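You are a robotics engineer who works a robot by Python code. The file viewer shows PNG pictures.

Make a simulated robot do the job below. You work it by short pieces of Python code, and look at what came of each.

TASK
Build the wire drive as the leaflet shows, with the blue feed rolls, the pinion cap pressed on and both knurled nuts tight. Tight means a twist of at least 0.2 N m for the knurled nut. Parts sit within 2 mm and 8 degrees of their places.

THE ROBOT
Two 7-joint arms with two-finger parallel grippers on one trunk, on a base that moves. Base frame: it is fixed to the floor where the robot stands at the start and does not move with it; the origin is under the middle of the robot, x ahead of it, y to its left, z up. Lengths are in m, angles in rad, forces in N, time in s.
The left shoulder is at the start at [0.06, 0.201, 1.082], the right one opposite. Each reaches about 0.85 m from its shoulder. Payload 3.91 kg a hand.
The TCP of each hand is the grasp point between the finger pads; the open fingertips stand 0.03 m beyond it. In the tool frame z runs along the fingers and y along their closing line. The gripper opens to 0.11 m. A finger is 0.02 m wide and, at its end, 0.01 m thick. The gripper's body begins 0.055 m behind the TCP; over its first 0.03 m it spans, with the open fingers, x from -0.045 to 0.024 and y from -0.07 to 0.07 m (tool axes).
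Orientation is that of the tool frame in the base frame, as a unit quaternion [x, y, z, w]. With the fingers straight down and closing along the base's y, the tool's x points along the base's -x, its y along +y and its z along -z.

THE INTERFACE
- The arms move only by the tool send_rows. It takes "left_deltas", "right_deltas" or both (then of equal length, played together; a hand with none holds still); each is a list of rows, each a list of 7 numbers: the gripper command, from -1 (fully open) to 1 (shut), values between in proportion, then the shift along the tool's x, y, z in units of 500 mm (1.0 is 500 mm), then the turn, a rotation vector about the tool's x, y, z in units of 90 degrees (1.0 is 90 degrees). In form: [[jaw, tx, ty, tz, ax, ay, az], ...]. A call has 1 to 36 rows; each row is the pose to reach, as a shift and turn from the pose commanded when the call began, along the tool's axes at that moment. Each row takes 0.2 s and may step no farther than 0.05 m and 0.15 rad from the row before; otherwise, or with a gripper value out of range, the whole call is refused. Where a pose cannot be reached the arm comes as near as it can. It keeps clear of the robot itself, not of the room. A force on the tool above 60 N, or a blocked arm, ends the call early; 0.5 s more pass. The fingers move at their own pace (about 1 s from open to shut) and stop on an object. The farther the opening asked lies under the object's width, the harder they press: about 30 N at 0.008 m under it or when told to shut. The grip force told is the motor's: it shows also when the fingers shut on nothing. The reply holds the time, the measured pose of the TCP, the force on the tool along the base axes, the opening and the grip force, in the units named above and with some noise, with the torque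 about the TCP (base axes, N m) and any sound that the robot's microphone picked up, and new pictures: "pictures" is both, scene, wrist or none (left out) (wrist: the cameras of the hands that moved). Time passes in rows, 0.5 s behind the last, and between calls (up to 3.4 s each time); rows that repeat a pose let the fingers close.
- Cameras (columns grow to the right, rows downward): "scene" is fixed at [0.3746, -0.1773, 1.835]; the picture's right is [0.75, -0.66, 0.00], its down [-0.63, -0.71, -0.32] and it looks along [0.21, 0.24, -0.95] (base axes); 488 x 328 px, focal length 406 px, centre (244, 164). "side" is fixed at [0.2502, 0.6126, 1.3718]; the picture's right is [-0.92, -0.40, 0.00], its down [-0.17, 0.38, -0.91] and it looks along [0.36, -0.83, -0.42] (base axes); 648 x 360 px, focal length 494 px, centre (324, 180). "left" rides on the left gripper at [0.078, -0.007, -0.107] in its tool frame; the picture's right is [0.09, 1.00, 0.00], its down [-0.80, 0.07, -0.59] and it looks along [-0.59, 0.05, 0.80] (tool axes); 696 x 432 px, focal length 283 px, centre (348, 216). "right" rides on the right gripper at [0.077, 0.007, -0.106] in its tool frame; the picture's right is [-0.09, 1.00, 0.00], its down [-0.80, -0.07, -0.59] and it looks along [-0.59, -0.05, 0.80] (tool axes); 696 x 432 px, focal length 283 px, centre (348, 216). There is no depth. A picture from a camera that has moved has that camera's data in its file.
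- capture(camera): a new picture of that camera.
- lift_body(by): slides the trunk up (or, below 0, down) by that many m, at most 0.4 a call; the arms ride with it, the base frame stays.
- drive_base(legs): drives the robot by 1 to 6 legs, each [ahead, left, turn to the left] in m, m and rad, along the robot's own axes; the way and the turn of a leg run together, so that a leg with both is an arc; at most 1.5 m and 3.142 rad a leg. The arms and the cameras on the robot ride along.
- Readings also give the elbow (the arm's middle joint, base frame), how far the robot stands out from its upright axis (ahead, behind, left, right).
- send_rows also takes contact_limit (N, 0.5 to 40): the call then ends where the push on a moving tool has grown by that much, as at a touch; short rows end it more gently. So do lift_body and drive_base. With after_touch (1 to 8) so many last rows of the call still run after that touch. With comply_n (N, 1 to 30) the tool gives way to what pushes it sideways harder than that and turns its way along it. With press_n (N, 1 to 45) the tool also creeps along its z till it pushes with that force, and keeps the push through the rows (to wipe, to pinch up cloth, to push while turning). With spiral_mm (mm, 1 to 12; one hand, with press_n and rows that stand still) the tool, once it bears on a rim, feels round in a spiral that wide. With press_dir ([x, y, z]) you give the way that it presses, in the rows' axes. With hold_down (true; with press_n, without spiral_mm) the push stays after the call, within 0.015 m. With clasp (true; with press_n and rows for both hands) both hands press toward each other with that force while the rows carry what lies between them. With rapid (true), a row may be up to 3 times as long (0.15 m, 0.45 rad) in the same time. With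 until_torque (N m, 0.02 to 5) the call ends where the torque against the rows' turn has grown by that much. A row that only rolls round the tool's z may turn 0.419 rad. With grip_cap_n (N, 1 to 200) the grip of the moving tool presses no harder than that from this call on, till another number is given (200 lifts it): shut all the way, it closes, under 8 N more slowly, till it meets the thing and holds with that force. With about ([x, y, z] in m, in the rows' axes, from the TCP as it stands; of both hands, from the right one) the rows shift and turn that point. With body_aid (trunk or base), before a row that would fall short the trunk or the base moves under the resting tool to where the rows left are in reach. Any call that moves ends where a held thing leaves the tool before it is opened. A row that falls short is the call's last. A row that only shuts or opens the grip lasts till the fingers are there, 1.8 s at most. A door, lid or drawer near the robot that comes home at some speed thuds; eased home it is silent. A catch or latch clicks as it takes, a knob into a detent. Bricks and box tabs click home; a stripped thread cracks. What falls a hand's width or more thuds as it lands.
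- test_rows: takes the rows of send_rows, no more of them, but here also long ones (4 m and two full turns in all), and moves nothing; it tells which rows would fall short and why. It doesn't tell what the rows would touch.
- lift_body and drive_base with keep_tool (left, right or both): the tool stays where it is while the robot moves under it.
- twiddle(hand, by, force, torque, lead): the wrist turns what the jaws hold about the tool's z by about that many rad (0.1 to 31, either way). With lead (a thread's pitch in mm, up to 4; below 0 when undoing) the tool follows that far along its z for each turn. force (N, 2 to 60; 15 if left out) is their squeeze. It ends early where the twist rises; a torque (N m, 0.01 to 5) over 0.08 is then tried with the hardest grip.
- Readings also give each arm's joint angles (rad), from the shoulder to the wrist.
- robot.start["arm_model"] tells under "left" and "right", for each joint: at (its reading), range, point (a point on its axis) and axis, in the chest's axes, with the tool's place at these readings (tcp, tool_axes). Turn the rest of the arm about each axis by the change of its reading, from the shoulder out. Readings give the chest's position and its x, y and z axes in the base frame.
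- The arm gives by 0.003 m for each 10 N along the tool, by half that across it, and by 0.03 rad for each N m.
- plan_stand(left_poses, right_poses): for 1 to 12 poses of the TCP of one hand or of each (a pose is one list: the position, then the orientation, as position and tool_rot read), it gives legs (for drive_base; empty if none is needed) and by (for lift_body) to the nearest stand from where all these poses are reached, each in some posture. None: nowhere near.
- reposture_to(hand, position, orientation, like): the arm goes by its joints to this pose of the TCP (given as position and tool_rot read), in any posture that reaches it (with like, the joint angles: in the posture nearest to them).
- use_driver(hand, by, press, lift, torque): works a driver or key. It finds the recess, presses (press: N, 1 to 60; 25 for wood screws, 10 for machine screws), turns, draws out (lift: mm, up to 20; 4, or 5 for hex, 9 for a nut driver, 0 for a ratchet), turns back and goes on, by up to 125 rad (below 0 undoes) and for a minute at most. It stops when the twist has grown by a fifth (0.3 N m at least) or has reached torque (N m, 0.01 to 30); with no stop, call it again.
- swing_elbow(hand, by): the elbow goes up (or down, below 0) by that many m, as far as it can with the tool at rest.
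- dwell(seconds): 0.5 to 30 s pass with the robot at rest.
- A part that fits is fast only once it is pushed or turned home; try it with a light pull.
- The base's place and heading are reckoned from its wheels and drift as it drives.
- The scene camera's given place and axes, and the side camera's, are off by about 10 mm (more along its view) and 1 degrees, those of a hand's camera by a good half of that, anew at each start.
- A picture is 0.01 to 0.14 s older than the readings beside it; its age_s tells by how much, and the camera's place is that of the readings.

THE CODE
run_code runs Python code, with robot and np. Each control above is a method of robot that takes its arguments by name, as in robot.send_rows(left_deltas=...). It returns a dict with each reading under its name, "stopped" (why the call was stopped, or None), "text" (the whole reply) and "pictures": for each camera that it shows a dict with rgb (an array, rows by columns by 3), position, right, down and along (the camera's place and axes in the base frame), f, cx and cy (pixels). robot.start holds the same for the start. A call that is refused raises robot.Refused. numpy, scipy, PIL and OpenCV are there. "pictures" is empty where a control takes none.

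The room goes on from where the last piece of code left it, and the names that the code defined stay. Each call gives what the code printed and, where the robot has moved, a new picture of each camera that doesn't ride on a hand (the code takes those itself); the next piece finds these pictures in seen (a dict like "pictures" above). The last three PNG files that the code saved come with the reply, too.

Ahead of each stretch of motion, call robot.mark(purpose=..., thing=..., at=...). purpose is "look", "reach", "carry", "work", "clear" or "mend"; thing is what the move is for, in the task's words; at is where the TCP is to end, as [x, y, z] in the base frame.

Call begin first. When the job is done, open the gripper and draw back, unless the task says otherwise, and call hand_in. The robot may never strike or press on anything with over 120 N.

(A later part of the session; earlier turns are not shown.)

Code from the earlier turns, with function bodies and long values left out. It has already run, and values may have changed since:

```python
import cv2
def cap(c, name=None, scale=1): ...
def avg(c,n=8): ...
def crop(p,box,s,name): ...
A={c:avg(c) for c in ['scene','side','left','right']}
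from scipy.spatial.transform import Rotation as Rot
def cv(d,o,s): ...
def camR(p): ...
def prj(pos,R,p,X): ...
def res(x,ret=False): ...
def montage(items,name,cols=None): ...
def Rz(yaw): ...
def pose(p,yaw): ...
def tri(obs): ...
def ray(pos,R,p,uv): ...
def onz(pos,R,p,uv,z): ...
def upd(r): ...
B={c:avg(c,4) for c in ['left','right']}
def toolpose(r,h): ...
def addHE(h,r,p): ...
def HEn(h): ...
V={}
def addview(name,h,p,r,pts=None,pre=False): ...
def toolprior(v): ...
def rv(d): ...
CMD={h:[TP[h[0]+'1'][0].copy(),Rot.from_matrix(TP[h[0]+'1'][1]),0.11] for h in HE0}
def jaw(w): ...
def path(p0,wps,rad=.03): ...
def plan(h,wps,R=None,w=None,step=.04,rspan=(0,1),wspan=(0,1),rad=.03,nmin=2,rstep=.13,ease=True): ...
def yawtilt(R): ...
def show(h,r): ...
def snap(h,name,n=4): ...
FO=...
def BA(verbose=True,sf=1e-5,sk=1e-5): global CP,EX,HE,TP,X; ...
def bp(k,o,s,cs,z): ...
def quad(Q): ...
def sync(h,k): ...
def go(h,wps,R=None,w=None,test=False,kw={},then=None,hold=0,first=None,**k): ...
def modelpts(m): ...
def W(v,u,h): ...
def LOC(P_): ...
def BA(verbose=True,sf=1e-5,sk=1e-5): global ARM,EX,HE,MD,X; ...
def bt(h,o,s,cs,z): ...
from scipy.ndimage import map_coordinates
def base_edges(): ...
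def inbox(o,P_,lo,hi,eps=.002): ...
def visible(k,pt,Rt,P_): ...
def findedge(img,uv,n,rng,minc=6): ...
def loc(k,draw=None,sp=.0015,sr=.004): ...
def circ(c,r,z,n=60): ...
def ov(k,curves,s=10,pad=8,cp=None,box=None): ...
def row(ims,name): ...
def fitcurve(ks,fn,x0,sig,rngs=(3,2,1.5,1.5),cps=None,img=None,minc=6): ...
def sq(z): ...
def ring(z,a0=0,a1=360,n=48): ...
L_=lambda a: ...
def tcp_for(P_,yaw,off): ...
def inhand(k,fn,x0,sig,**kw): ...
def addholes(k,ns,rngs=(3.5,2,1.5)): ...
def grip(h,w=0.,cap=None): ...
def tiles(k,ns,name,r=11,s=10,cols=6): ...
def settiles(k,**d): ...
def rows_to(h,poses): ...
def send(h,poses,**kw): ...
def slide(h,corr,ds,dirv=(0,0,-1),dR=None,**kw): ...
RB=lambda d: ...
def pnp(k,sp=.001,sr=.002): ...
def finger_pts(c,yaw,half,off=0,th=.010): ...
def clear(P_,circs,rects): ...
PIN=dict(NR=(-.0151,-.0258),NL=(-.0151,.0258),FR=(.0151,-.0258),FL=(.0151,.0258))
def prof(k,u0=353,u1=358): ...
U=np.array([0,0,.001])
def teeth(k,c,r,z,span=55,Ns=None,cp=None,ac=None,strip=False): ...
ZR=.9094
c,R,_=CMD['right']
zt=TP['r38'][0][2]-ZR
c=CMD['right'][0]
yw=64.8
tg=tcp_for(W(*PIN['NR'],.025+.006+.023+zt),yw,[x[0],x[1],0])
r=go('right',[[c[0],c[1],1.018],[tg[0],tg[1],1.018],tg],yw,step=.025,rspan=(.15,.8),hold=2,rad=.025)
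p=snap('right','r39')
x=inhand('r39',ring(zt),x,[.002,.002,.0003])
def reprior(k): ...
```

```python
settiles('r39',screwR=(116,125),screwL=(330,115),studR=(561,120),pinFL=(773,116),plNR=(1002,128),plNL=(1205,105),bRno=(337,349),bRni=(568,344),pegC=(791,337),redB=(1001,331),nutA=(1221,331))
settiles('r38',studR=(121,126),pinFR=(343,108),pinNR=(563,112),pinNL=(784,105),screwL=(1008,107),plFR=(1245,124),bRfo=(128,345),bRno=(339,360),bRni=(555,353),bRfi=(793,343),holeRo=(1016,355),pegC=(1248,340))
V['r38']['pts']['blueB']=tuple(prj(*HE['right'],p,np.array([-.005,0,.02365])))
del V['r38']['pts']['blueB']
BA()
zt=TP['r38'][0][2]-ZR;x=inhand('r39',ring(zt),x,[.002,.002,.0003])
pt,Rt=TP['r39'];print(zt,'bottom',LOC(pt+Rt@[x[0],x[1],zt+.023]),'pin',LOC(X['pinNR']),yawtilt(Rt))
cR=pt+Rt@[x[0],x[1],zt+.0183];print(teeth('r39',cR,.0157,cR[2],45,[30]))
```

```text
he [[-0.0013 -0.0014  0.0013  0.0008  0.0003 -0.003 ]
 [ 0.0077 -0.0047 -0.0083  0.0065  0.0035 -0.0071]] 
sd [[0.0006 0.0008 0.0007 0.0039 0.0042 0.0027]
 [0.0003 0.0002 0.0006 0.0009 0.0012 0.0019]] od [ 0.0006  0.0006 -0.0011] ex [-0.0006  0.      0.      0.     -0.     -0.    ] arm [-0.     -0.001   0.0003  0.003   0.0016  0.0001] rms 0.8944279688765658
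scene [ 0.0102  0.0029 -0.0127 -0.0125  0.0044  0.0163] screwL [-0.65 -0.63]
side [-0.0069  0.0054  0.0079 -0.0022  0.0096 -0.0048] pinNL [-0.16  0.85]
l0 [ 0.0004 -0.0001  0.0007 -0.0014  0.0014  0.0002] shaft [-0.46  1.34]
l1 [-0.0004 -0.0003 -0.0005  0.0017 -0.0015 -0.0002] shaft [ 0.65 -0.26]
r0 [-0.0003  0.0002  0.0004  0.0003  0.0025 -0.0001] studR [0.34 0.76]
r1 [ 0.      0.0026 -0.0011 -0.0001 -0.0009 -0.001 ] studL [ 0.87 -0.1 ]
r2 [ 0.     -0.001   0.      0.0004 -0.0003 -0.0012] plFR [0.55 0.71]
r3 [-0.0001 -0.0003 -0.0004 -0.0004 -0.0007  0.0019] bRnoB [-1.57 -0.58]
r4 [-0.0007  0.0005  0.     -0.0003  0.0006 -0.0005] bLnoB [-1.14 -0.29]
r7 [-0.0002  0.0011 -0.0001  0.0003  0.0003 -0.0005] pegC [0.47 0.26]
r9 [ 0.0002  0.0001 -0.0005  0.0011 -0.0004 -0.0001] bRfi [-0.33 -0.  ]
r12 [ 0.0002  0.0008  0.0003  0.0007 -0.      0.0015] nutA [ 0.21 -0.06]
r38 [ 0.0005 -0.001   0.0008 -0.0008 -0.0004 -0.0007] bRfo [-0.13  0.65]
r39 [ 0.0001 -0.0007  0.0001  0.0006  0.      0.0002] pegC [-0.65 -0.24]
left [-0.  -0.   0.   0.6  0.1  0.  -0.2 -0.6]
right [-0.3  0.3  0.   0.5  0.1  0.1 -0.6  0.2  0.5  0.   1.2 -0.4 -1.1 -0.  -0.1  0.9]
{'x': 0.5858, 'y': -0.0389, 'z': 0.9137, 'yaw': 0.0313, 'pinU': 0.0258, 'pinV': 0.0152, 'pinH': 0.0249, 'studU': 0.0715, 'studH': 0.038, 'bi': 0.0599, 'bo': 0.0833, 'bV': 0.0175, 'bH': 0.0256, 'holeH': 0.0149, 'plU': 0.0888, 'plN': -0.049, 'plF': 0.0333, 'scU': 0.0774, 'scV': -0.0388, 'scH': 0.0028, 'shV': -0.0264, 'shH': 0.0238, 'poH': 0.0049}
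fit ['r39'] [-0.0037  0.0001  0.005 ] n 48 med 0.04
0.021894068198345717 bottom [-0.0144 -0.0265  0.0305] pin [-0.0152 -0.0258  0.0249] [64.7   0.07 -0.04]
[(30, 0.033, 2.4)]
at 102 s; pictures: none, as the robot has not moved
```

```python
ZR=X['redA'][2];zt=TP['r38'][0][2]-ZR;x=inhand('r39',ring(zt),x,[.002,.002,.0003])
pt,Rt=TP['r39'];b=pt+Rt@[x[0],x[1],zt+.023];corr=(X['pinNR']-b)*[1,1,0];print(zt,corr)
sync('right','r39')
robot.mark(purpose='carry',thing='blue feed roll',at=L_(pt+corr-[0,0,.030]))
r=slide('right',corr,[1,2.5,4,5.5,7,8.5,11,15,18.5,20.5,22,23.5,25,27,28.5,29.5,30.5,31.5,32,32],contact_limit=6)
p=snap('right','r40');print(LOC(TP['r40'][0]),'bottom h',LOC(TP['r40'][0])[2]-zt-.023);crop(p,(290,120,430,240),6,'b')
```

```text
fit ['r39'] [-0.0042  0.0001  0.0051] n 48 med 0.04
0.02254688964480811 [-0.001   0.0003 -0.    ]
t 106.1 stop None pos [0.5683, -0.068, 0.9591] cmd [ 0.5697 -0.0689  0.9571] yaw/tilt [64.68  0.1   0.06] F [1.6, -0.4, 1.7] T [0.0, -0.04, -0.02] w 0.0282 gf 22.7
   >> right joints allow a turn about the tool's z of: [4.538, -2.967]
[-0.0184 -0.0285  0.0452] bottom h -0.00030551914408425557
at 106 s; pictures: scene, side, b.png
```

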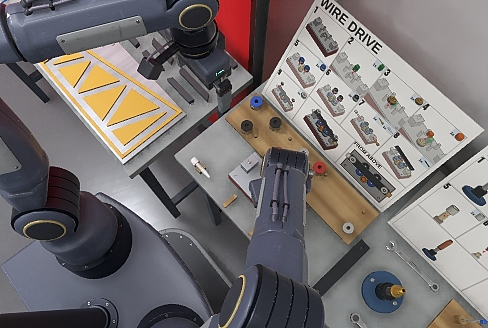

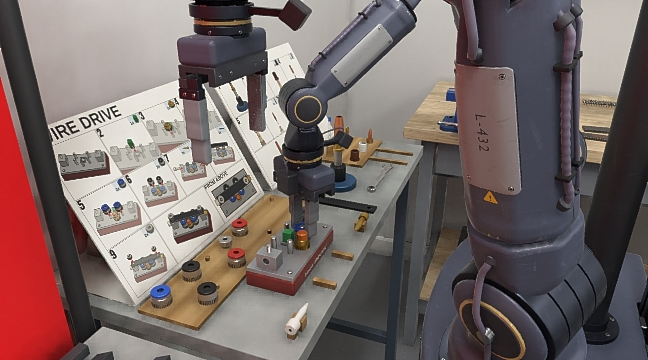

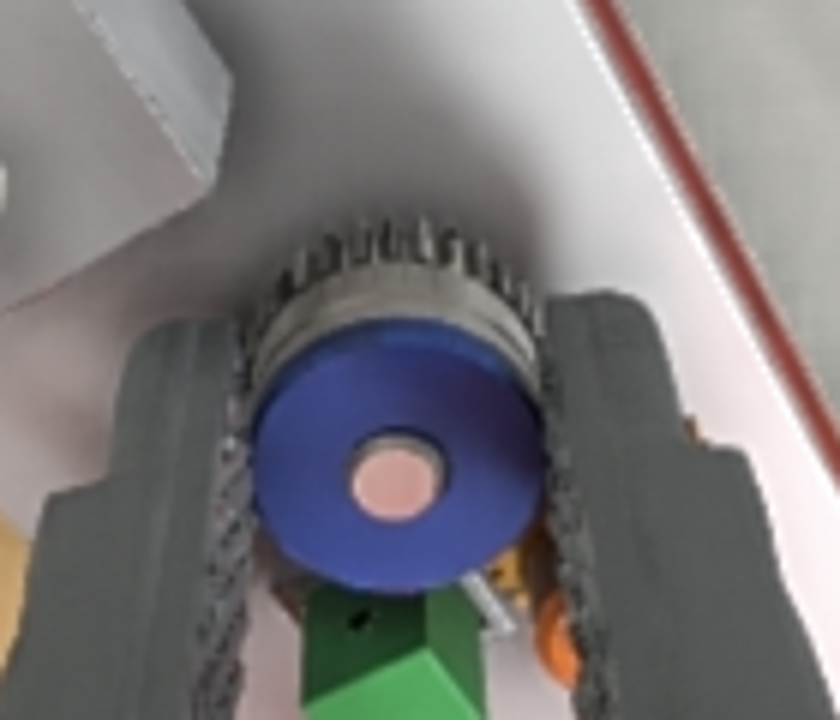

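```python
montage([(A['side'],(0,0,130,360),2.5),(A['scene'],(190,0,310,130),5),(B['left'],(330,80,440,280),4)],'a')
def plane(k,a,b): 
    n=np.cross(ray(*CP[k],V[k]['p'],a),ray(*CP[k],V[k]['p'],b));return n,n@CP[k][0]
n1,d1=plane('side',(8,0),(82,330));n2,d2=plane('scene',(262,0),(257,80))
for z in (.9,1.1,1.3): print(z,np.linalg.solve([n1[:2],n2[:2]],[d1-n1[2]*z,d2-n2[2]*z]))
for k in ('r4','l1'): print(k,teeth(k,X['blueA'],.0157,.8866+.0045,55,[30]))
for k in ('r4','r6','r9'): print(k,teeth(k,X['blackA'],.0157,.8866+.0045,55,[30]))
```

```text
0.9 [0.7867 0.2347]
1.1 [0.7834 0.2325]
1.3 [0.7802 0.2303]
r4 [(30, 0.037, 8.8)]
l1 [(30, 0.006, 0.2)]
r4 [(30, 0.062, 0.5)]
r6 [(30, 0.055, 2.6)]
r9 [(30, 0.051, 0.4)]
at 106 s; pictures: a.png
```

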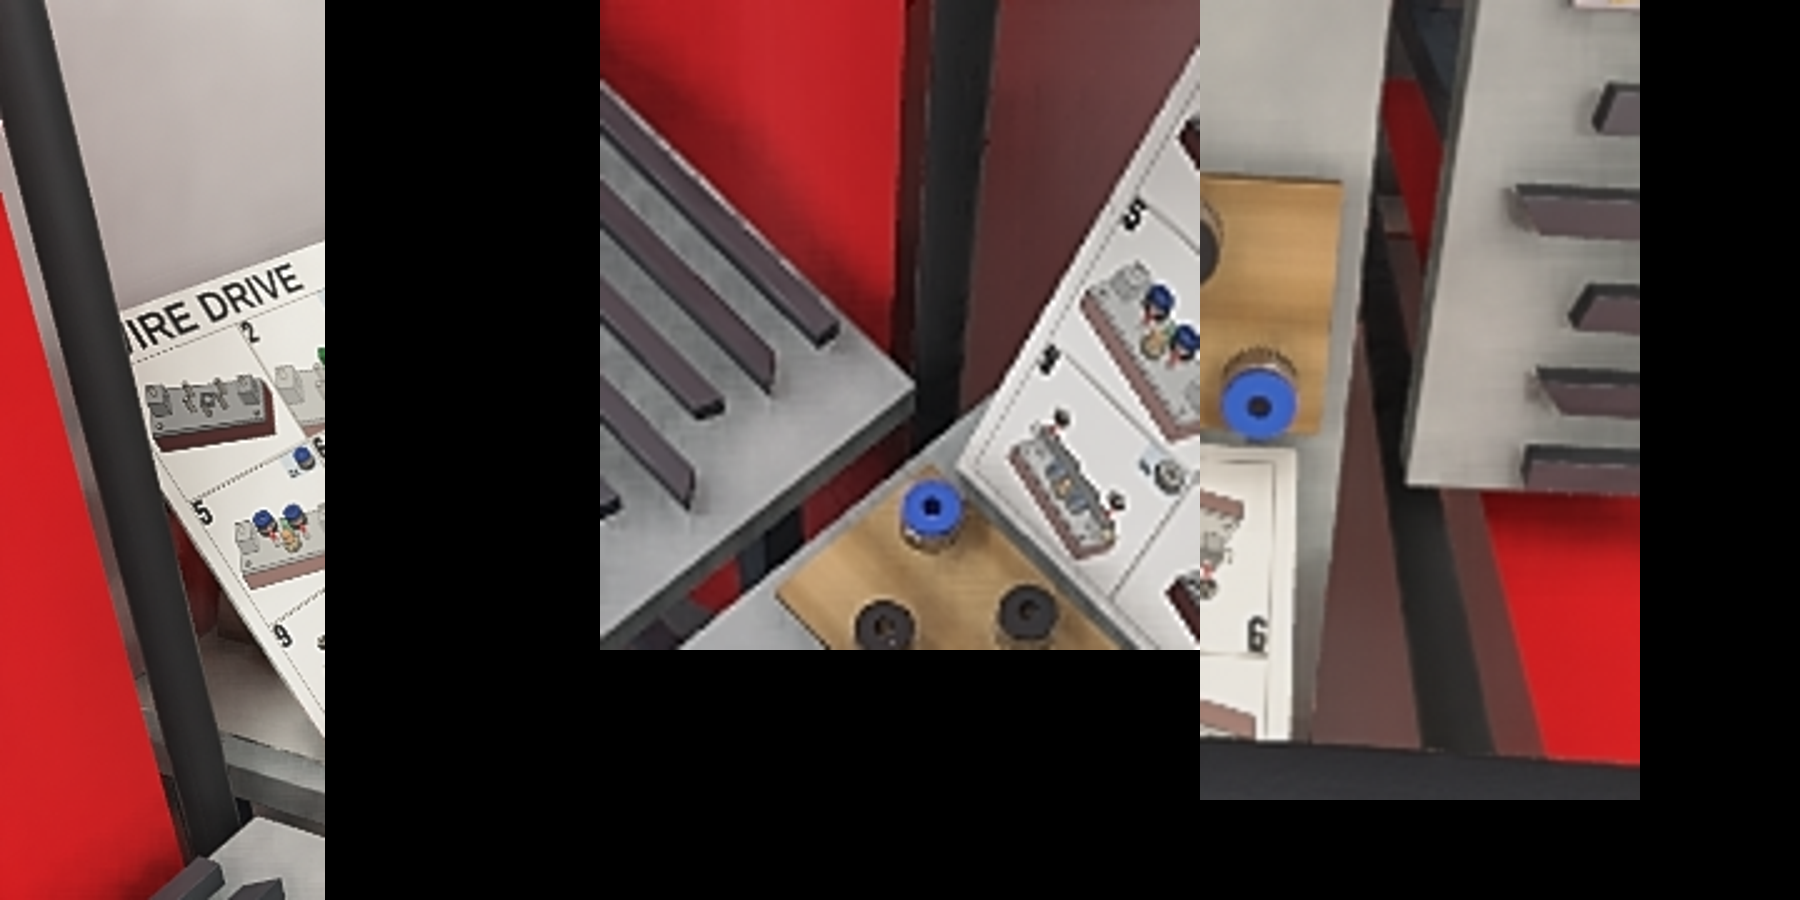

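```python
def go2(d,test=False,kw={},hold=1):
    rows={};new={}
    for h,a in d.items():
        a=dict(a);first=a.pop('first',None);wait=a.pop('wait',0);old=CMD[h];pre=[]
        if first is not None: CMD[h]=[old[0],old[1],first]
        pre=[[jaw(CMD[h][2]),0,0,0,0,0,0] for _ in range(wait)]
        rr,new[h]=plan(h,**a);rows[h]=pre+rr;CMD[h]=old
    n=max(map(len,rows.values()))+hold
    for h in rows: rows[h]+=[list(rows[h][-1]) for _ in range(n-len(rows[h]))]
    a={h+'_deltas':rows[h] for h in rows}
    t=robot.test_rows(**a)['text']
    if test or 'every row is in reach' not in t: print(n,t);return
    r=upd(robot.send_rows(**a,**kw))
    for h in rows:
        CMD[h]=new[h]
        if r['stopped']: CMD[h]=[np.array(r[h+'_position']),Rot.from_quat(r[h+'_tool_rot']),new[h][2]]
        show(h,r)
    return r
def release(h,w,up=1):
    c,R,_=CMD[h];r=send(h,[(c+up*U,R,w)]*2);return r
robot.mark(purpose='clear',thing='blue feed roll',at=L_(CMD['right'][0]))
r=release('right',.0335);assert r['right_width']>.031
sync('left','l1');c=CMD['right'][0]
tg=tcp_for([*X['blueA'][:2],.967],-65.5,[-.005,0,0])
robot.mark(purpose='reach',thing='blue feed roll',at=L_(tg))
r=go2(dict(right=dict(wps=[[c[0],c[1],1.02],[.505,-.215,1.02],[.505,-.218,.975]],R=91.8,w=.04,step=.03,rspan=(.25,.9),wspan=(.25,.7),rad=.025),
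 left=dict(wps=[[tg[0],tg[1],1.03],tg],R=-65.5,w=.045,rad=.06)))
p=snap('right','r41');crop(p,(0,0,696,280),2,'a')
p=snap('left','l2');reprior('l2');crop(p,(0,0,696,280),2,'b')
```

```text
t 107.2 stop None pos [0.5678, -0.068, 0.9587] cmd [ 0.5697 -0.0689  0.9581] yaw/tilt [64.68 -0.1  -0.06] F [0.0, -0.1, -0.6] T [-0.01, -0.03, 0.04] w 0.0355 gf 0.1
   >> right joints allow a turn about the tool's z of: [4.538, -2.967]
t 110.7 stop None pos [0.5027, -0.2188, 0.9755] cmd [ 0.505 -0.218  0.975] yaw/tilt [91.78 -0.41  0.07] F [-0.7, 0.1, -0.4] T [0.01, 0.02, -0.01] w 0.0406 gf 0.0
   >> left joints allow a turn about the tool's z of: [2.443, -4.712]
   >> right joints allow a turn about the tool's z of: [5.585, -1.92]
t 110.7 stop None pos [0.7029, 0.1556, 0.9674] cmd [0.7055 0.1551 0.967 ] yaw/tilt [-65.41  -0.09  -0.35] F [0.1, -0.4, 0.2] T [0.0, 0.02, 0.01] w 0.0455 gf 0.1
   >> left joints allow a turn about the tool's z of: [2.443, -4.712]
   >> right joints allow a turn about the tool's z of: [5.585, -1.92]
at 111 s; pictures: scene, side, a.png, b.png
```

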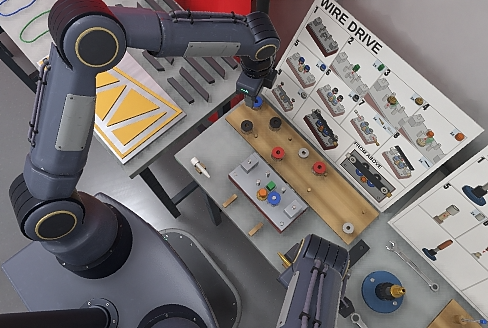

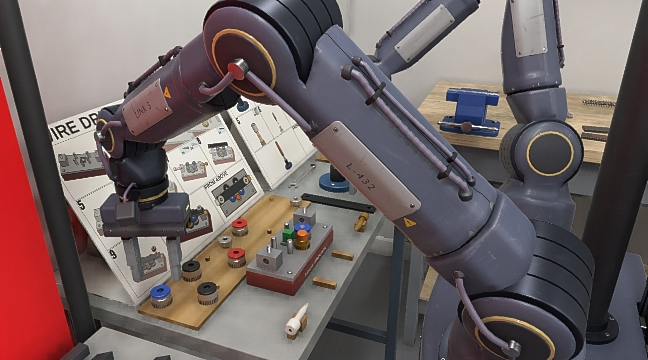

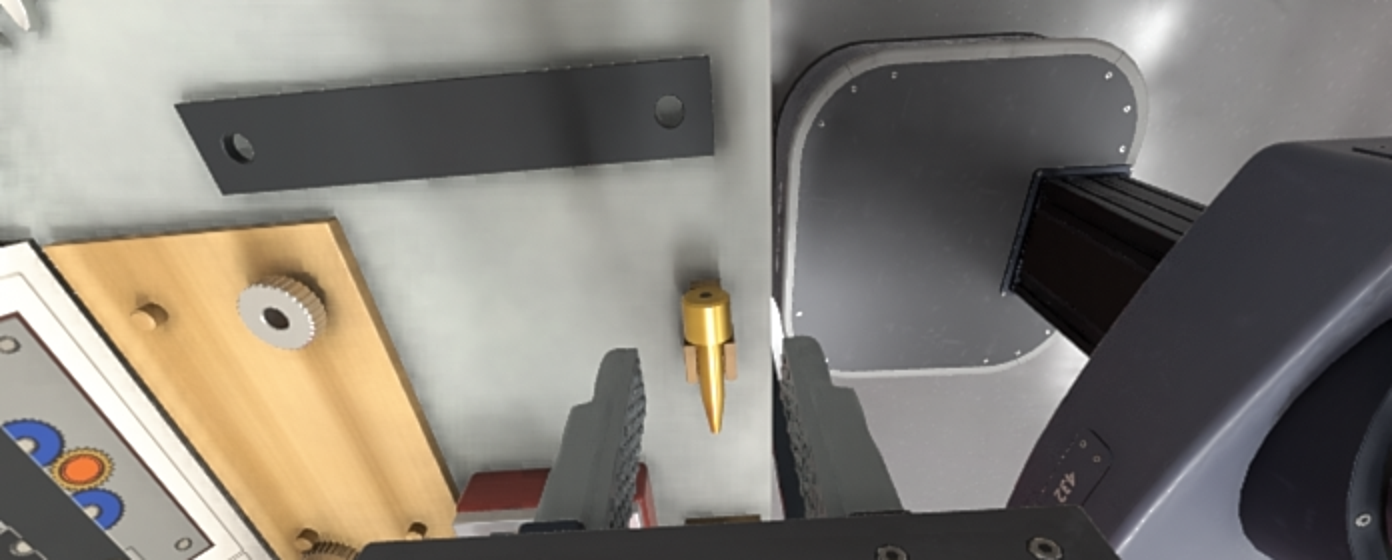

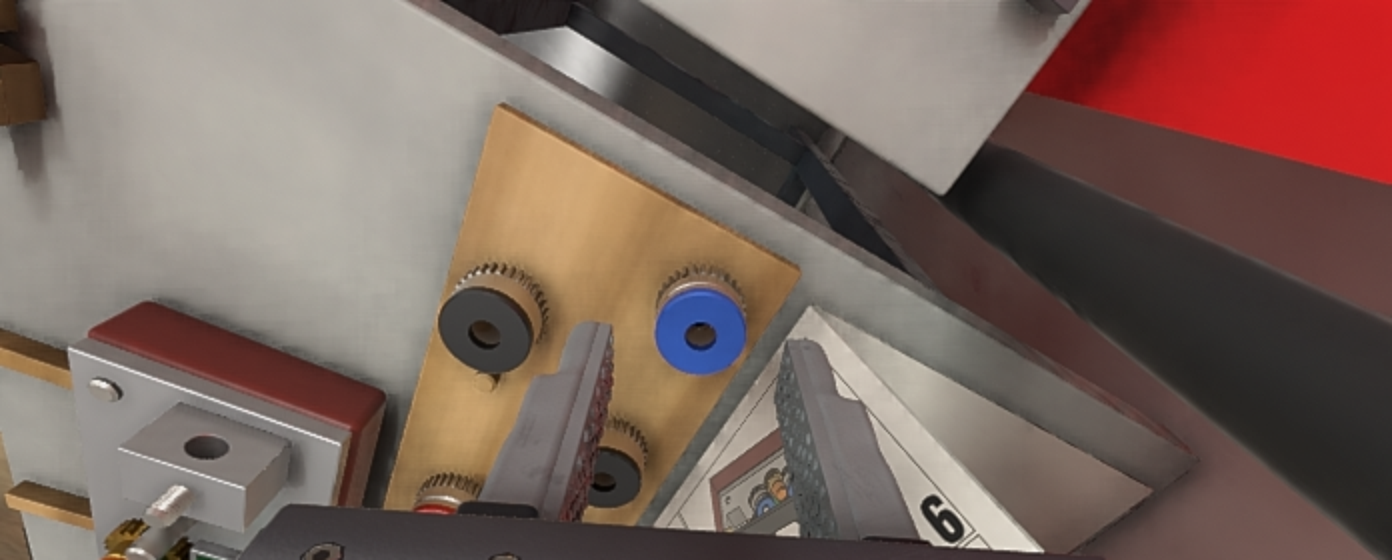

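```python
tiles('l2',['screwL','studL','plNL','plFL','bLno','bLfo','bLfi','holeLo','trayNL','trayFL','blackA','blackB'],'a')
montage([(p,(290,150,320,200),12),(p,(380,160,410,210),12)],'b')
tiles('r41',['barF','barN','nutB','trayNR','btip','plFR'],'c',r=14,s=8)
addholes('l2',['blueA','blackA','blackB'],rngs=(4,2,1.5));print(V['l2']['pts'],V['l2']['til'][0])
```

```text
fit ['l2'] [0.707  0.1493 0.0051] n 48 med 0.06
fit ['l2'] [0.6463 0.115  0.0051] n 48 med 0.05
fit ['l2'] [0.7056 0.0762 0.005 ] n 43 med 0.06
{'blueA': (np.float64(350.33276075703657), np.float64(168.43887819274443)), 'blackA': (np.float64(242.31743640613158), np.float64(167.6270478375397)), 'blackB': (np.float64(301.5028823139792), np.float64(241.26002980451653))} {'screwL': array([ 41, 185]), 'studL': array([ 68, 248]), 'plNL': array([ 25, 162]), 'plFL': array([161, 211]), 'bLno': array([ 50, 212]), 'bLfo': array([114, 232]), 'bLfi': array([112, 255]), 'holeLo': array([ 95, 212]), 'trayNL': array([240,  41]), 'trayFL': array([391, 126]), 'blackA': array([233, 156]), 'blackB': array([292, 230])}
at 111 s; pictures: a.png, b.png, c.png
```

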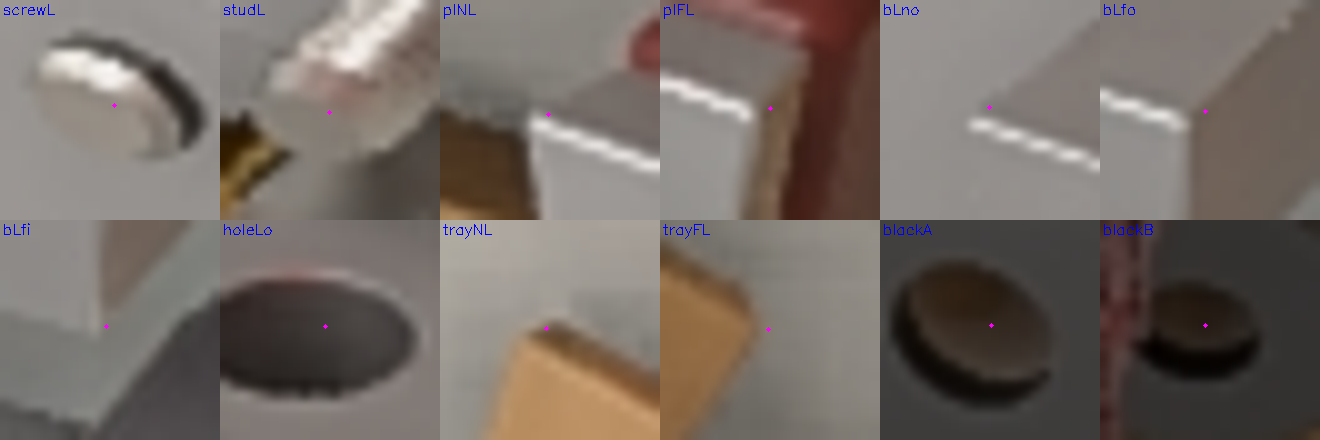

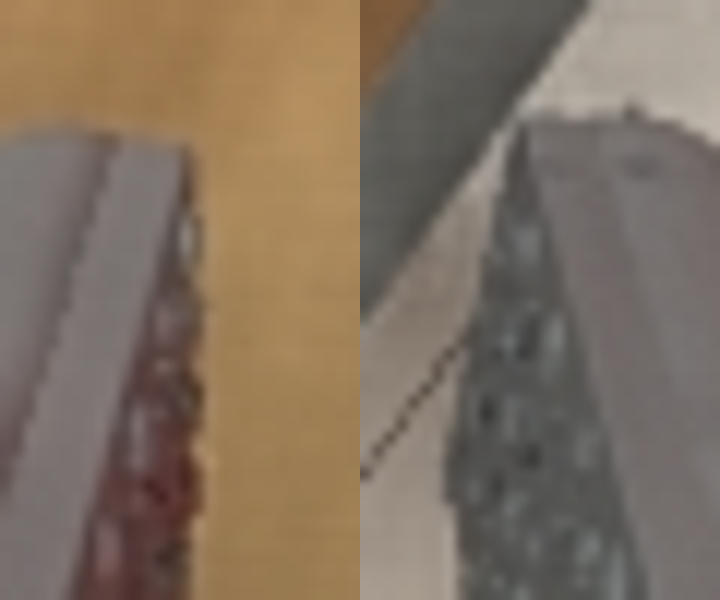

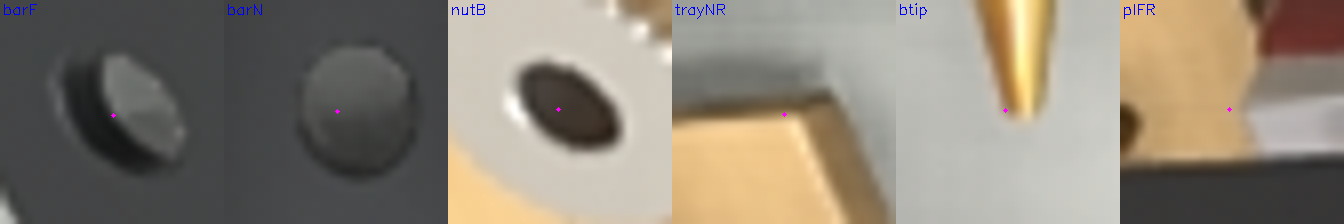

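```python
settiles('l2',screwL=(95,116),studL=(309,125),plNL=(529,119),plFL=(755,115),bLno=(968,118),bLfo=(1190,122),bLfi=(96,341),holeLo=(307,334),trayNL=(528,337),trayFL=(757,329))
settiles('r41',barF=(120,113),barN=(358,113),nutB=(567,107),trayNR=(798,113),btip=(1023,110),plFR=(1244,108))
FO['left']+=[(1,-1,.0455,(290+196/12,150+143/12),(.4,.4)),(1,1,.0455,(380+157/12,160+117/12),(.4,.4))]
BA()
for n in ('blueA','blackA','blackB','redA','trayNL','barF','barN','btip','wtip'): print(n,X[n])
for n in ('blueA','blackA','blackB'): print(n,teeth('l2',X[n],.0157,X[n][2]-.0183,55 if n!='blackB' else 30,[30]))
print(TP['l2'][0],yawtilt(TP['l2'][1]))
```

```text
he [[-0.0016 -0.0012  0.0011  0.0024 -0.0001 -0.0028]
 [ 0.0079 -0.0046 -0.0084  0.0067  0.0027 -0.0065]] 
sd [[0.0004 0.0005 0.0006 0.0024 0.0029 0.0022]
 [0.0003 0.0002 0.0006 0.0008 0.001  0.0017]] od [ 0.0001  0.0006 -0.0013] ex [-0.0006  0.      0.      0.     -0.     -0.    ] arm [ 0.0002 -0.0005 -0.0002  0.0029  0.0005 -0.0002] rms 0.8897041216636268
scene [ 0.0098  0.0034 -0.0123 -0.013   0.0043  0.0159] screwL [-0.66 -0.65]
side [-0.0069  0.0056  0.0072 -0.0028  0.0091 -0.0052] pinNL [-0.16  0.88]
l0 [ 0.0003 -0.0002  0.0008 -0.0015  0.0015 -0.0001] shaft [-0.5   1.36]
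l1 [-0.0008 -0.0005 -0.0003  0.0016 -0.0008 -0.0004] shaft [ 0.61 -0.27]
r0 [-0.0003  0.0003  0.0003  0.0003  0.0023 -0.    ] studR [0.33 0.77]
r1 [-0.0002  0.0026 -0.0008 -0.0005 -0.0002 -0.0009] studL [ 0.89 -0.09]
r2 [-0.0001 -0.001   0.0001  0.0003 -0.     -0.0012] bRni [-0.67 -0.18]
r3 [-0.0002 -0.0004 -0.0004 -0.0005 -0.0005  0.0019] bRnoB [-1.62 -0.65]
r4 [-0.0009  0.0005  0.0001 -0.0007  0.0006 -0.0005] bLnoB [-1.12 -0.36]
r7 [-0.0003  0.0009  0.0001  0.0004  0.0004 -0.0004] pegC [0.5  0.27]
r9 [ 0.      0.0002 -0.0005  0.0008 -0.0007 -0.0003] bRfi [-0.32 -0.03]
r12 [0.0001 0.0005 0.0005 0.0007 0.0001 0.0019] nutA [ 0.2  -0.06]
r38 [ 0.0004 -0.001   0.0008 -0.0012 -0.0002 -0.0007] bRfo [-0.17  0.68]
r39 [-0.0001 -0.0007  0.0001  0.0004  0.      0.0003] pegC [-0.67 -0.25]
r41 [ 0.0013  0.0002 -0.0005  0.0008  0.0002 -0.0005] nutB [0.22 0.07]
l2 [ 0.0001  0.0001 -0.0001 -0.     -0.0002 -0.    ] bLfi [-0.46 -0.43]
left [-0.2 -0.  -0.1  0.8  0.2  0.  -0.2 -0.4  0.7  0.3 -0.4 -0.3]
right [-0.2  0.3  0.1  0.7  0.1  0.1 -0.7  0.3  0.5  0.1  1.3 -0.3 -1.2 -0.  -0.1  1. ]
{'x': 0.5856, 'y': -0.0389, 'z': 0.9137, 'yaw': 0.0309, 'pinU': 0.0258, 'pinV': 0.0152, 'pinH': 0.025, 'studU': 0.0716, 'studH': 0.0381, 'bi': 0.06, 'bo': 0.0833, 'bV': 0.0175, 'bH': 0.0257, 'holeH': 0.015, 'plU': 0.0888, 'plN': -0.049, 'plF': 0.0332, 'scU': 0.0774, 'scV': -0.0388, 'scH': 0.0028, 'shV': -0.0264, 'shH': 0.0239, 'poH': 0.005}
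blueA [0.7072 0.1503 0.909 ]
blackA [0.6469 0.1162 0.9089]
blackB [0.7058 0.0772 0.9088]
redA [0.6589 0.015  0.9088]
trayNL [0.625  0.1746 0.8849]
barF [ 0.6582 -0.2746  0.8838]
barN [ 0.5149 -0.2778  0.8839]
btip [ 0.5041 -0.1588  0.8953]
wtip [0.4964 0.0752 0.8954]
blueA [(30, 0.029, 10.0)]
blackA [(30, 0.08, 0.8)]
blackB [(30, 0.032, 0.7)]
[0.7031 0.1554 0.9672] [-65.42  -0.05  -0.15]
at 111 s; pictures: none, as the robot has not moved
```

```python
ZR=X['redA'][2];sync('left','l2')
tg=tcp_for([*X['blueA'][:2],.9316],-64.7,[-.005,0,0])
robot.mark(purpose='reach',thing='blue feed roll',at=L_(tg))
r=go('left',[tg],-64.7,.038,step=.016,rspan=(0,.7),hold=1,then=0.0,kw=dict(grip_cap_n=25))
assert .025<r['left_width']<.032
p=snap('left','l3');reprior('l3');addholes('l3',['blackA']);pnp('l3');zt=TP['l3'][0][2]-ZR
x=inhand('l3',ring(zt),[-.005,0,.005],[.002,.002,.0003],rngs=(4,2,1.5));print(zt)
sync('left','l3');c=CMD['left'][0];yw=-61.2
tg=tcp_for(W(*PIN['NL'],.025+.006+.023+zt),yw,[x[0],x[1],0])
robot.mark(purpose='carry',thing='blue feed roll',at=L_(tg))
r=go('left',[[c[0],c[1],1.02],[tg[0],tg[1],1.02],tg],yw,step=.03,rspan=(.15,.8),hold=2,rad=.025)
p=snap('left','l4');reprior('l4');x=inhand('l4',ring(zt),x,[.002,.002,.0003]);crop(p,(0,0,696,280),2,'a')
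tiles('l4',['screwL','screwR','studL','pinFR','plNL','plNR','plFL','bLno','bLni','pegA','redA','nutA'],'b')
tiles('l3',['screwL','plFL','bLfo','holeLo','trayNL','trayFL'],'c')
```

```text
t 112.6 stop None pos [0.7048, 0.1553, 0.931] cmd [0.7051 0.1548 0.9316] yaw/tilt [-64.42   0.     0.  ] F [0.9, 0.6, -0.5] T [0.02, 0.03, 0.0] w 0.0291 gf 23.9
   >> left_mean force: [0.18, 0.21, 0.03]
   >> right_mean force: [0.13, -0.22, 0.07]
   >> left joints allow a turn about the tool's z of: [2.443, -4.712]
fit ['l3'] [0.6472 0.1154 0.0051] n 48 med 0.07
pnp l3 max 0.03 dx [-0.0003  0.0004 -0.0003  0.0001 -0.     -0.0001] pos [0.704  0.1551 0.9313] LOC [0.1243 0.1902 0.0177] [-64.51  -0.02   0.23]
fit ['l3'] [-0.0054 -0.0001  0.0051] n 48 med 0.07
0.02247823765047341
t 115.9 stop None pos [0.569, -0.0077, 0.9926] cmd [ 0.5672 -0.0089  0.9901] yaw/tilt [-61.69   0.04  -0.16] F [0.2, -0.8, -1.1] T [-0.01, 0.0, 0.03] w 0.0291 gf 23.0
   >> left_mean force: [-0.22, -0.13, -0.99]
   >> right_mean force: [0.07, 0.23, 0.29]
   >> left joints allow a turn about the tool's z of: [3.142, -4.363]
fit ['l4'] [-0.0055 -0.      0.005 ] n 48 med 0.1
at 116 s; pictures: scene, side, a.png, b.png, c.png
```

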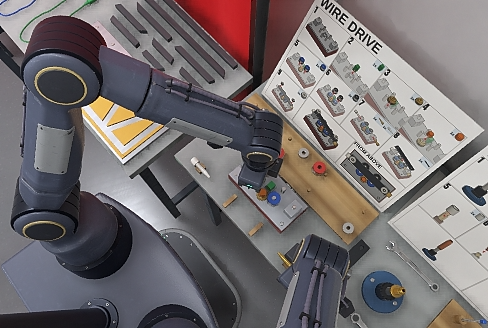

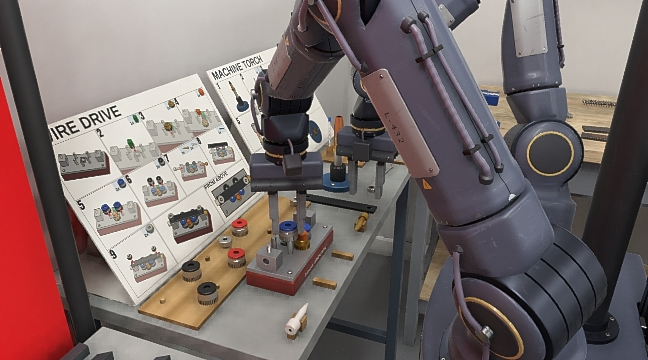

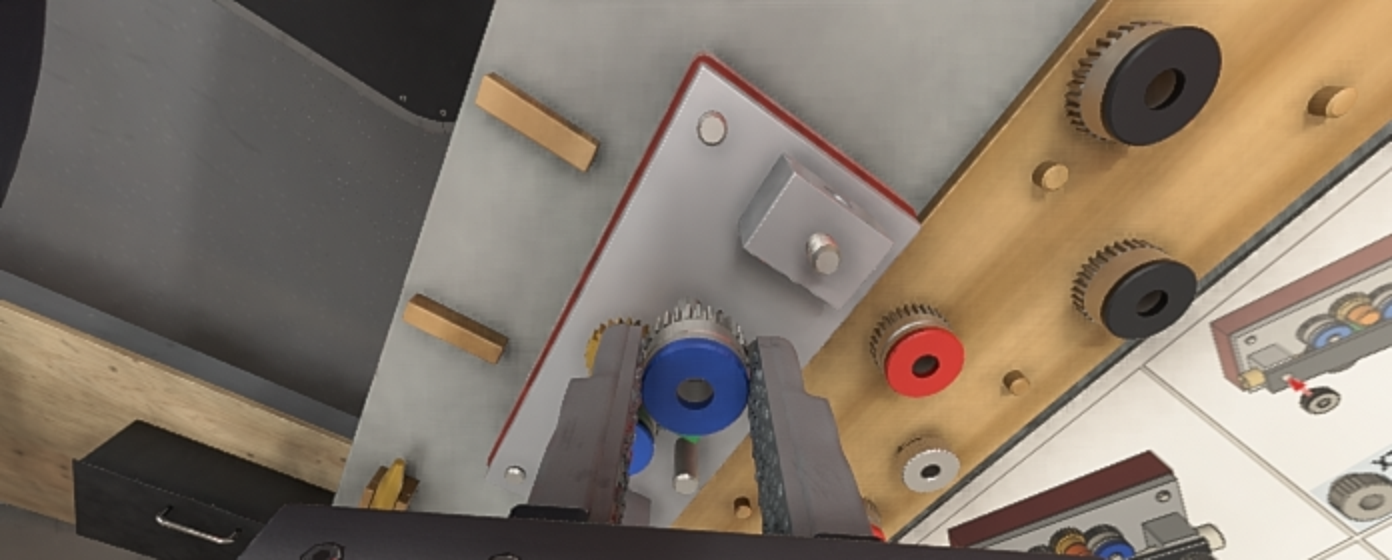

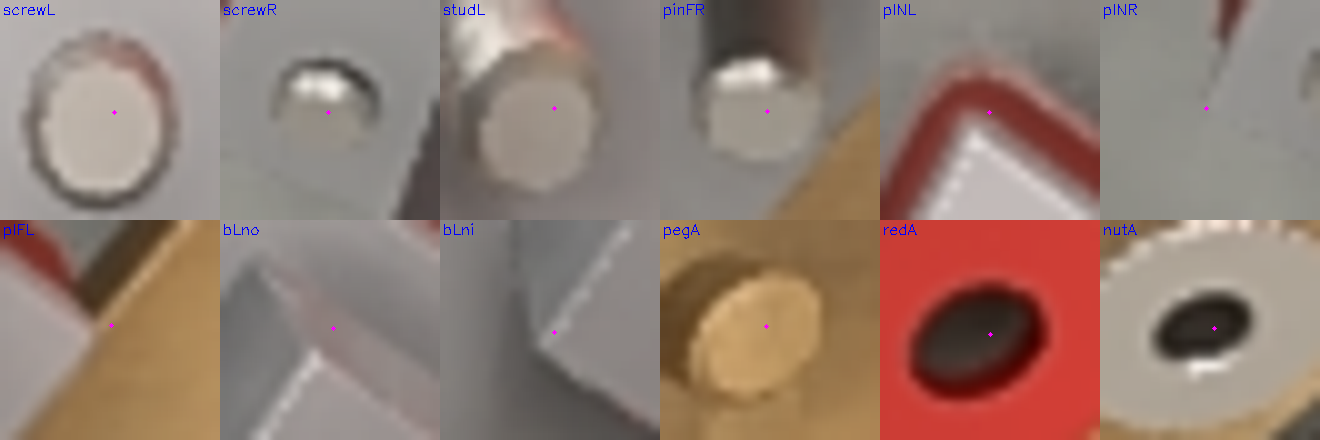

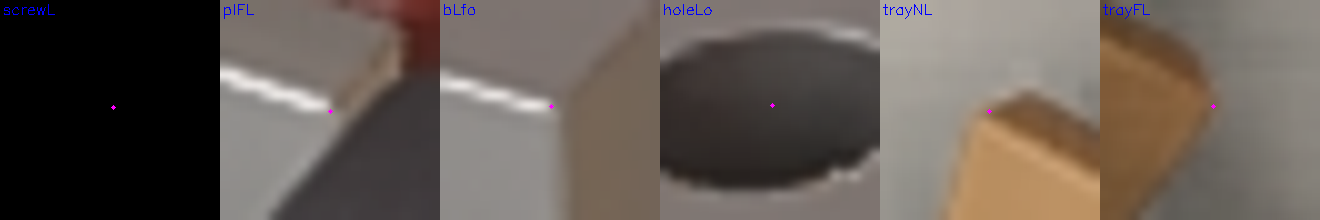

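```python
settiles('l4',screwL=(101,128),screwR=(324,116),studL=(537,130),pinFR=(758,120),plNL=(972,129),bLno=(318,349),bLni=(536,346),pegA=(760,334),redA=(978,342),nutA=(1203,329))
settiles('l3',plFL=(335,109),bLfo=(560,106),holeLo=(770,109),trayNL=(980,115),trayFL=(1215,104))
pnp('l4');addholes('l4',['blackA','blackB','redA'])
BA(False);ZR=X['redA'][2];zt=TP['l3'][0][2]-ZR;x=inhand('l4',ring(zt),x,[.002,.002,.0003])
pt,Rt=TP['l4'];b=pt+Rt@[x[0],x[1],zt+.023];corr=(X['pinNL']-b)*[1,1,0];print(zt,LOC(b),corr,yawtilt(Rt),ARM,HE['left'][0]-HEn('left')[0])
cR=pt+Rt@[x[0],x[1],zt+.0183];print(teeth('l4',cR,.0157,cR[2],45,[30]))
for n in ('blackA','blackB'): print(n,teeth('l4',X[n],.0157,X[n][2]-.0183,55,[30]))
```

```text
pnp l4 max 0.41 dx [ 0.0001  0.0014 -0.0002 -0.0045 -0.0015 -0.001 ] pos [ 0.5687 -0.0067  0.9914] LOC [-0.0159  0.0327  0.0778] [-61.75   0.09  -0.26]
fit ['l4'] [0.6471 0.1161 0.0051] n 47 med 0.08
fit ['l4'] [0.7062 0.0771 0.0051] n 48 med 0.08
fit ['l4'] [0.6588 0.0149 0.005 ] n 48 med 0.06
fit ['l4'] [-0.0055 -0.0001  0.005 ] n 48 med 0.1
0.022526988586725527 [-0.0135  0.0276  0.0324] [-0.0017 -0.0018 -0.    ] [-61.69  -0.04  -0.15] [-0.      0.0002 -0.0003  0.0015  0.0013 -0.0002] [-0.0014 -0.0006  0.0012]
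[(30, 0.052, 0.6)]
blackA [(30, 0.063, 0.1)]
blackB [(30, 0.06, 0.9)]
at 116 s; pictures: none, as the robot has not moved
```

```python
def track(k,ref,ns=None,r=9,S=5,minc=.75):
    reprior(k);g1=cv2.cvtColor(V[k]['p']['rgb'],cv2.COLOR_RGB2GRAY).astype(np.float32);g0=cv2.cvtColor(V[ref]['p']['rgb'],cv2.COLOR_RGB2GRAY).astype(np.float32);up=4;used=[]
    for n in ns or [n for n in V[ref]['pts'] if n in X and n not in GONE]:
        P_=X[n];u1=prj(*CP[k],V[k]['p'],P_)
        if not(r+S<u1[0]<696-r-S and r+S<u1[1]<250): continue
        a=np.arange(-r*up,r*up+1)/up;G=np.stack(np.meshgrid(a,a),-1)+u1
        pos,R=CP[k];p=V[k]['p'];D=np.concatenate([(G-[p['cx'],p['cy']])/p['f'],np.ones(G.shape[:2]+(1,))],-1)@R.T
        Wp=pos+D*((P_[2]-pos[2])/D[...,2:]);G0=prj(*CP[ref],V[ref]['p'],Wp)
        T=map_coordinates(g0,[G0[...,1]-.5,G0[...,0]-.5],order=3,mode='nearest')
        a=np.arange(-(r+S)*up,(r+S)*up+1)/up;G=np.stack(np.meshgrid(a,a),-1)+u1
        I=map_coordinates(g1,[G[...,1]-.5,G[...,0]-.5],order=3,mode='nearest')
        C=cv2.matchTemplate(I,T,cv2.TM_CCOEFF_NORMED);j=np.unravel_index(C.argmax(),C.shape)
        if C.max()>minc and 0<min(j) and max(j)<2*S*up: V[k]['pts'][n]=tuple(u1+np.array(j[::-1])/up-S);used.append(n)
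    V[k]['skip']=True;print(len(used),'tracked',end=' ');pnp(k)
GONE={'green','pinion','cap','blueA','blueB'}
def lower_roll(h,k,pin,x,zt,thing,dR=None):
    pt,Rt=TP[k];b=pt+Rt@[x[0],x[1],zt+.023];corr=(X[pin]-b)*[1,1,0];hb=LOC(b)[2]*1000
    sync(h,k);robot.mark(purpose='carry',thing=thing,at=L_(pt+corr-[0,0,hb/1000]))
    if np.linalg.norm(corr)>.0011:
        d=hb-27.5;r=slide(h,corr*.85,[d*.35,d*.7,d],dR=dR);dR=None
        snap(h,k+'a',2);track(k+'a',k);pt,Rt=TP[k+'a'];b=pt+Rt@[x[0],x[1],zt+.023];corr=(X[pin]-b)*[1,1,0];hb=LOC(b)[2]*1000;print('corr',corr,hb);sync(h,k+'a')
    hs=[a for a in [31,29.5,28,26.5,25,23.5,22,19.5,16,12.5,10,8.5,7,5.5,3.5,2,1,0,-1,-1.6,-1.6] if a<hb-.5]
    r=slide(h,corr,[hb-a for a in hs],dR=dR,contact_limit=6)
    p=snap(h,k+'b');track(k+'b',k);print('bottom h',LOC(TP[k+'b'][0])[2]-zt-.023);crop(p,(280,120,430,240),5,'b');return r
r=lower_roll('left','l4','pinNL',x,zt,'blue feed roll',dR=[0,0,np.radians(.5)])
```

```text
t 116.8 stop None pos [0.5661, -0.009, 0.9865] cmd [ 0.5673 -0.0083  0.9866] yaw/tilt [-61.08   0.14  -0.22] F [0.1, 0.2, -1.4] T [-0.01, -0.02, 0.03] w 0.0291 gf 24.3
   >> left joints allow a turn about the tool's z of: [3.142, -4.363]
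12 tracked pnp l4a max 0.35 dx [ 0.0008  0.0006 -0.0002  0.0003  0.0013 -0.001 ] pos [ 0.5675 -0.0085  0.9864] LOC [-0.0171  0.0309  0.0728] [-61.18  -0.05  -0.12]
corr [-0.0005 -0.0001 -0.    ] 27.309304950729036
t 120.6 stop None pos [0.5664, -0.0093, 0.9584] cmd [ 0.567  -0.0086  0.9575] yaw/tilt [-61.08   0.04  -0.16] F [1.3, 2.0, 5.2] T [0.04, 0.01, -0.01] w 0.0291 gf 23.6
   >> left joints allow a turn about the tool's z of: [3.142, -4.363]
9 tracked pnp l4b max 0.69 dx [-0.0001  0.0009  0.001   0.001   0.0007 -0.0006] pos [ 0.5666 -0.0088  0.9594] LOC [-0.018   0.0306  0.0458] [-61.14   0.01  -0.02]
bottom h 0.0003166574008053591
at 121 s; pictures: scene, side, b.png
```

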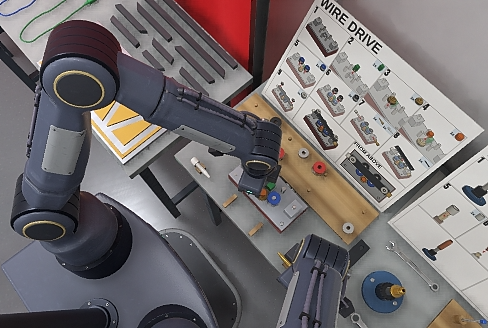

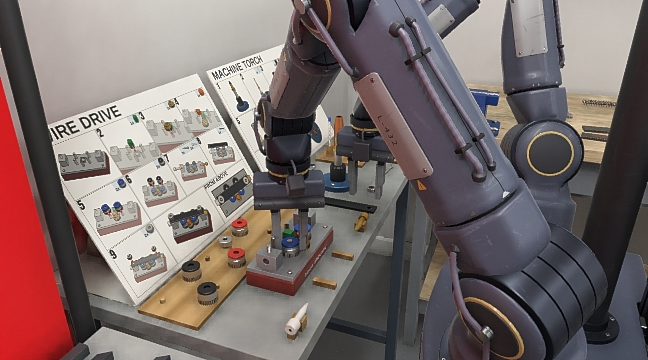

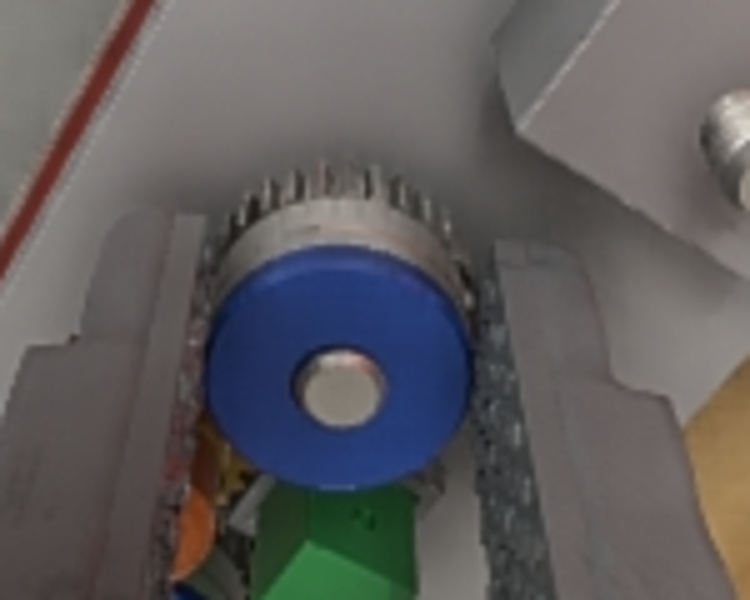

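```python
robot.mark(purpose='clear',thing='blue feed roll',at=L_(CMD['left'][0]))
r=release('left',.0335,1.7);assert r['left_width']>.031
c=CMD['left'][0]
tg=tcp_for([*X['blackA'][:2],.9316],-29.7,[.002,0,0])
robot.mark(purpose='reach',thing='black pressure roll',at=L_(tg))
r=go('left',[[c[0],c[1],1.015],[tg[0],tg[1],1.01],tg],-29.7,.04,step=.028,rspan=(.22,.8),wspan=(.2,.6),hold=1,rad=.022)
p=snap('left','l5');reprior('l5');crop(p,(0,0,696,280),1.5,'a')
addholes('l5',['blackA','blackB','redA'],rngs=(4,2,1.5));pnp('l5');zt=TP['l5'][0][2]-ZR
x=inhand('l5',ring(zt),[.002,0,.005],[.002,.002,.0003],rngs=(4,2,1.5));print(zt)
```

```text
t 121.6 stop None pos [0.5659, -0.0098, 0.9581] cmd [ 0.567  -0.0086  0.9592] yaw/tilt [-61.08   0.04  -0.16] F [0.5, 0.2, -0.7] T [-0.03, -0.03, 0.02] w 0.033 gf 0.1
   >> left joints allow a turn about the tool's z of: [3.142, -4.363]
t 124.7 stop None pos [0.6462, 0.1164, 0.9312] cmd [0.6487 0.1153 0.9316] yaw/tilt [-29.43  -0.06  -0.22] F [0.5, 0.8, -0.3] T [-0.01, -0.01, -0.03] w 0.0391 gf 0.1
   >> left joints allow a turn about the tool's z of: [3.316, -4.189]
fit ['l5'] [0.6458 0.1177 0.0043] n 46 med 0.36
fit ['l5'] [0.7074 0.0711 0.0024] n 30 med 0.06
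fit ['l5'] [0.6592 0.0161 0.0055] n 22 med 0.14
pnp l5 max 8.4 dx [ 0.0002 -0.0009 -0.0002  0.0005  0.002  -0.0005] pos [0.6466 0.1149 0.9312] LOC [0.0657 0.1519 0.0177] [-29.49  -0.27  -0.12]
fit ['l5'] [0.0015 0.0014 0.0043] n 45 med 0.37
0.022427876969573157
at 125 s; pictures: scene, side, a.png
```

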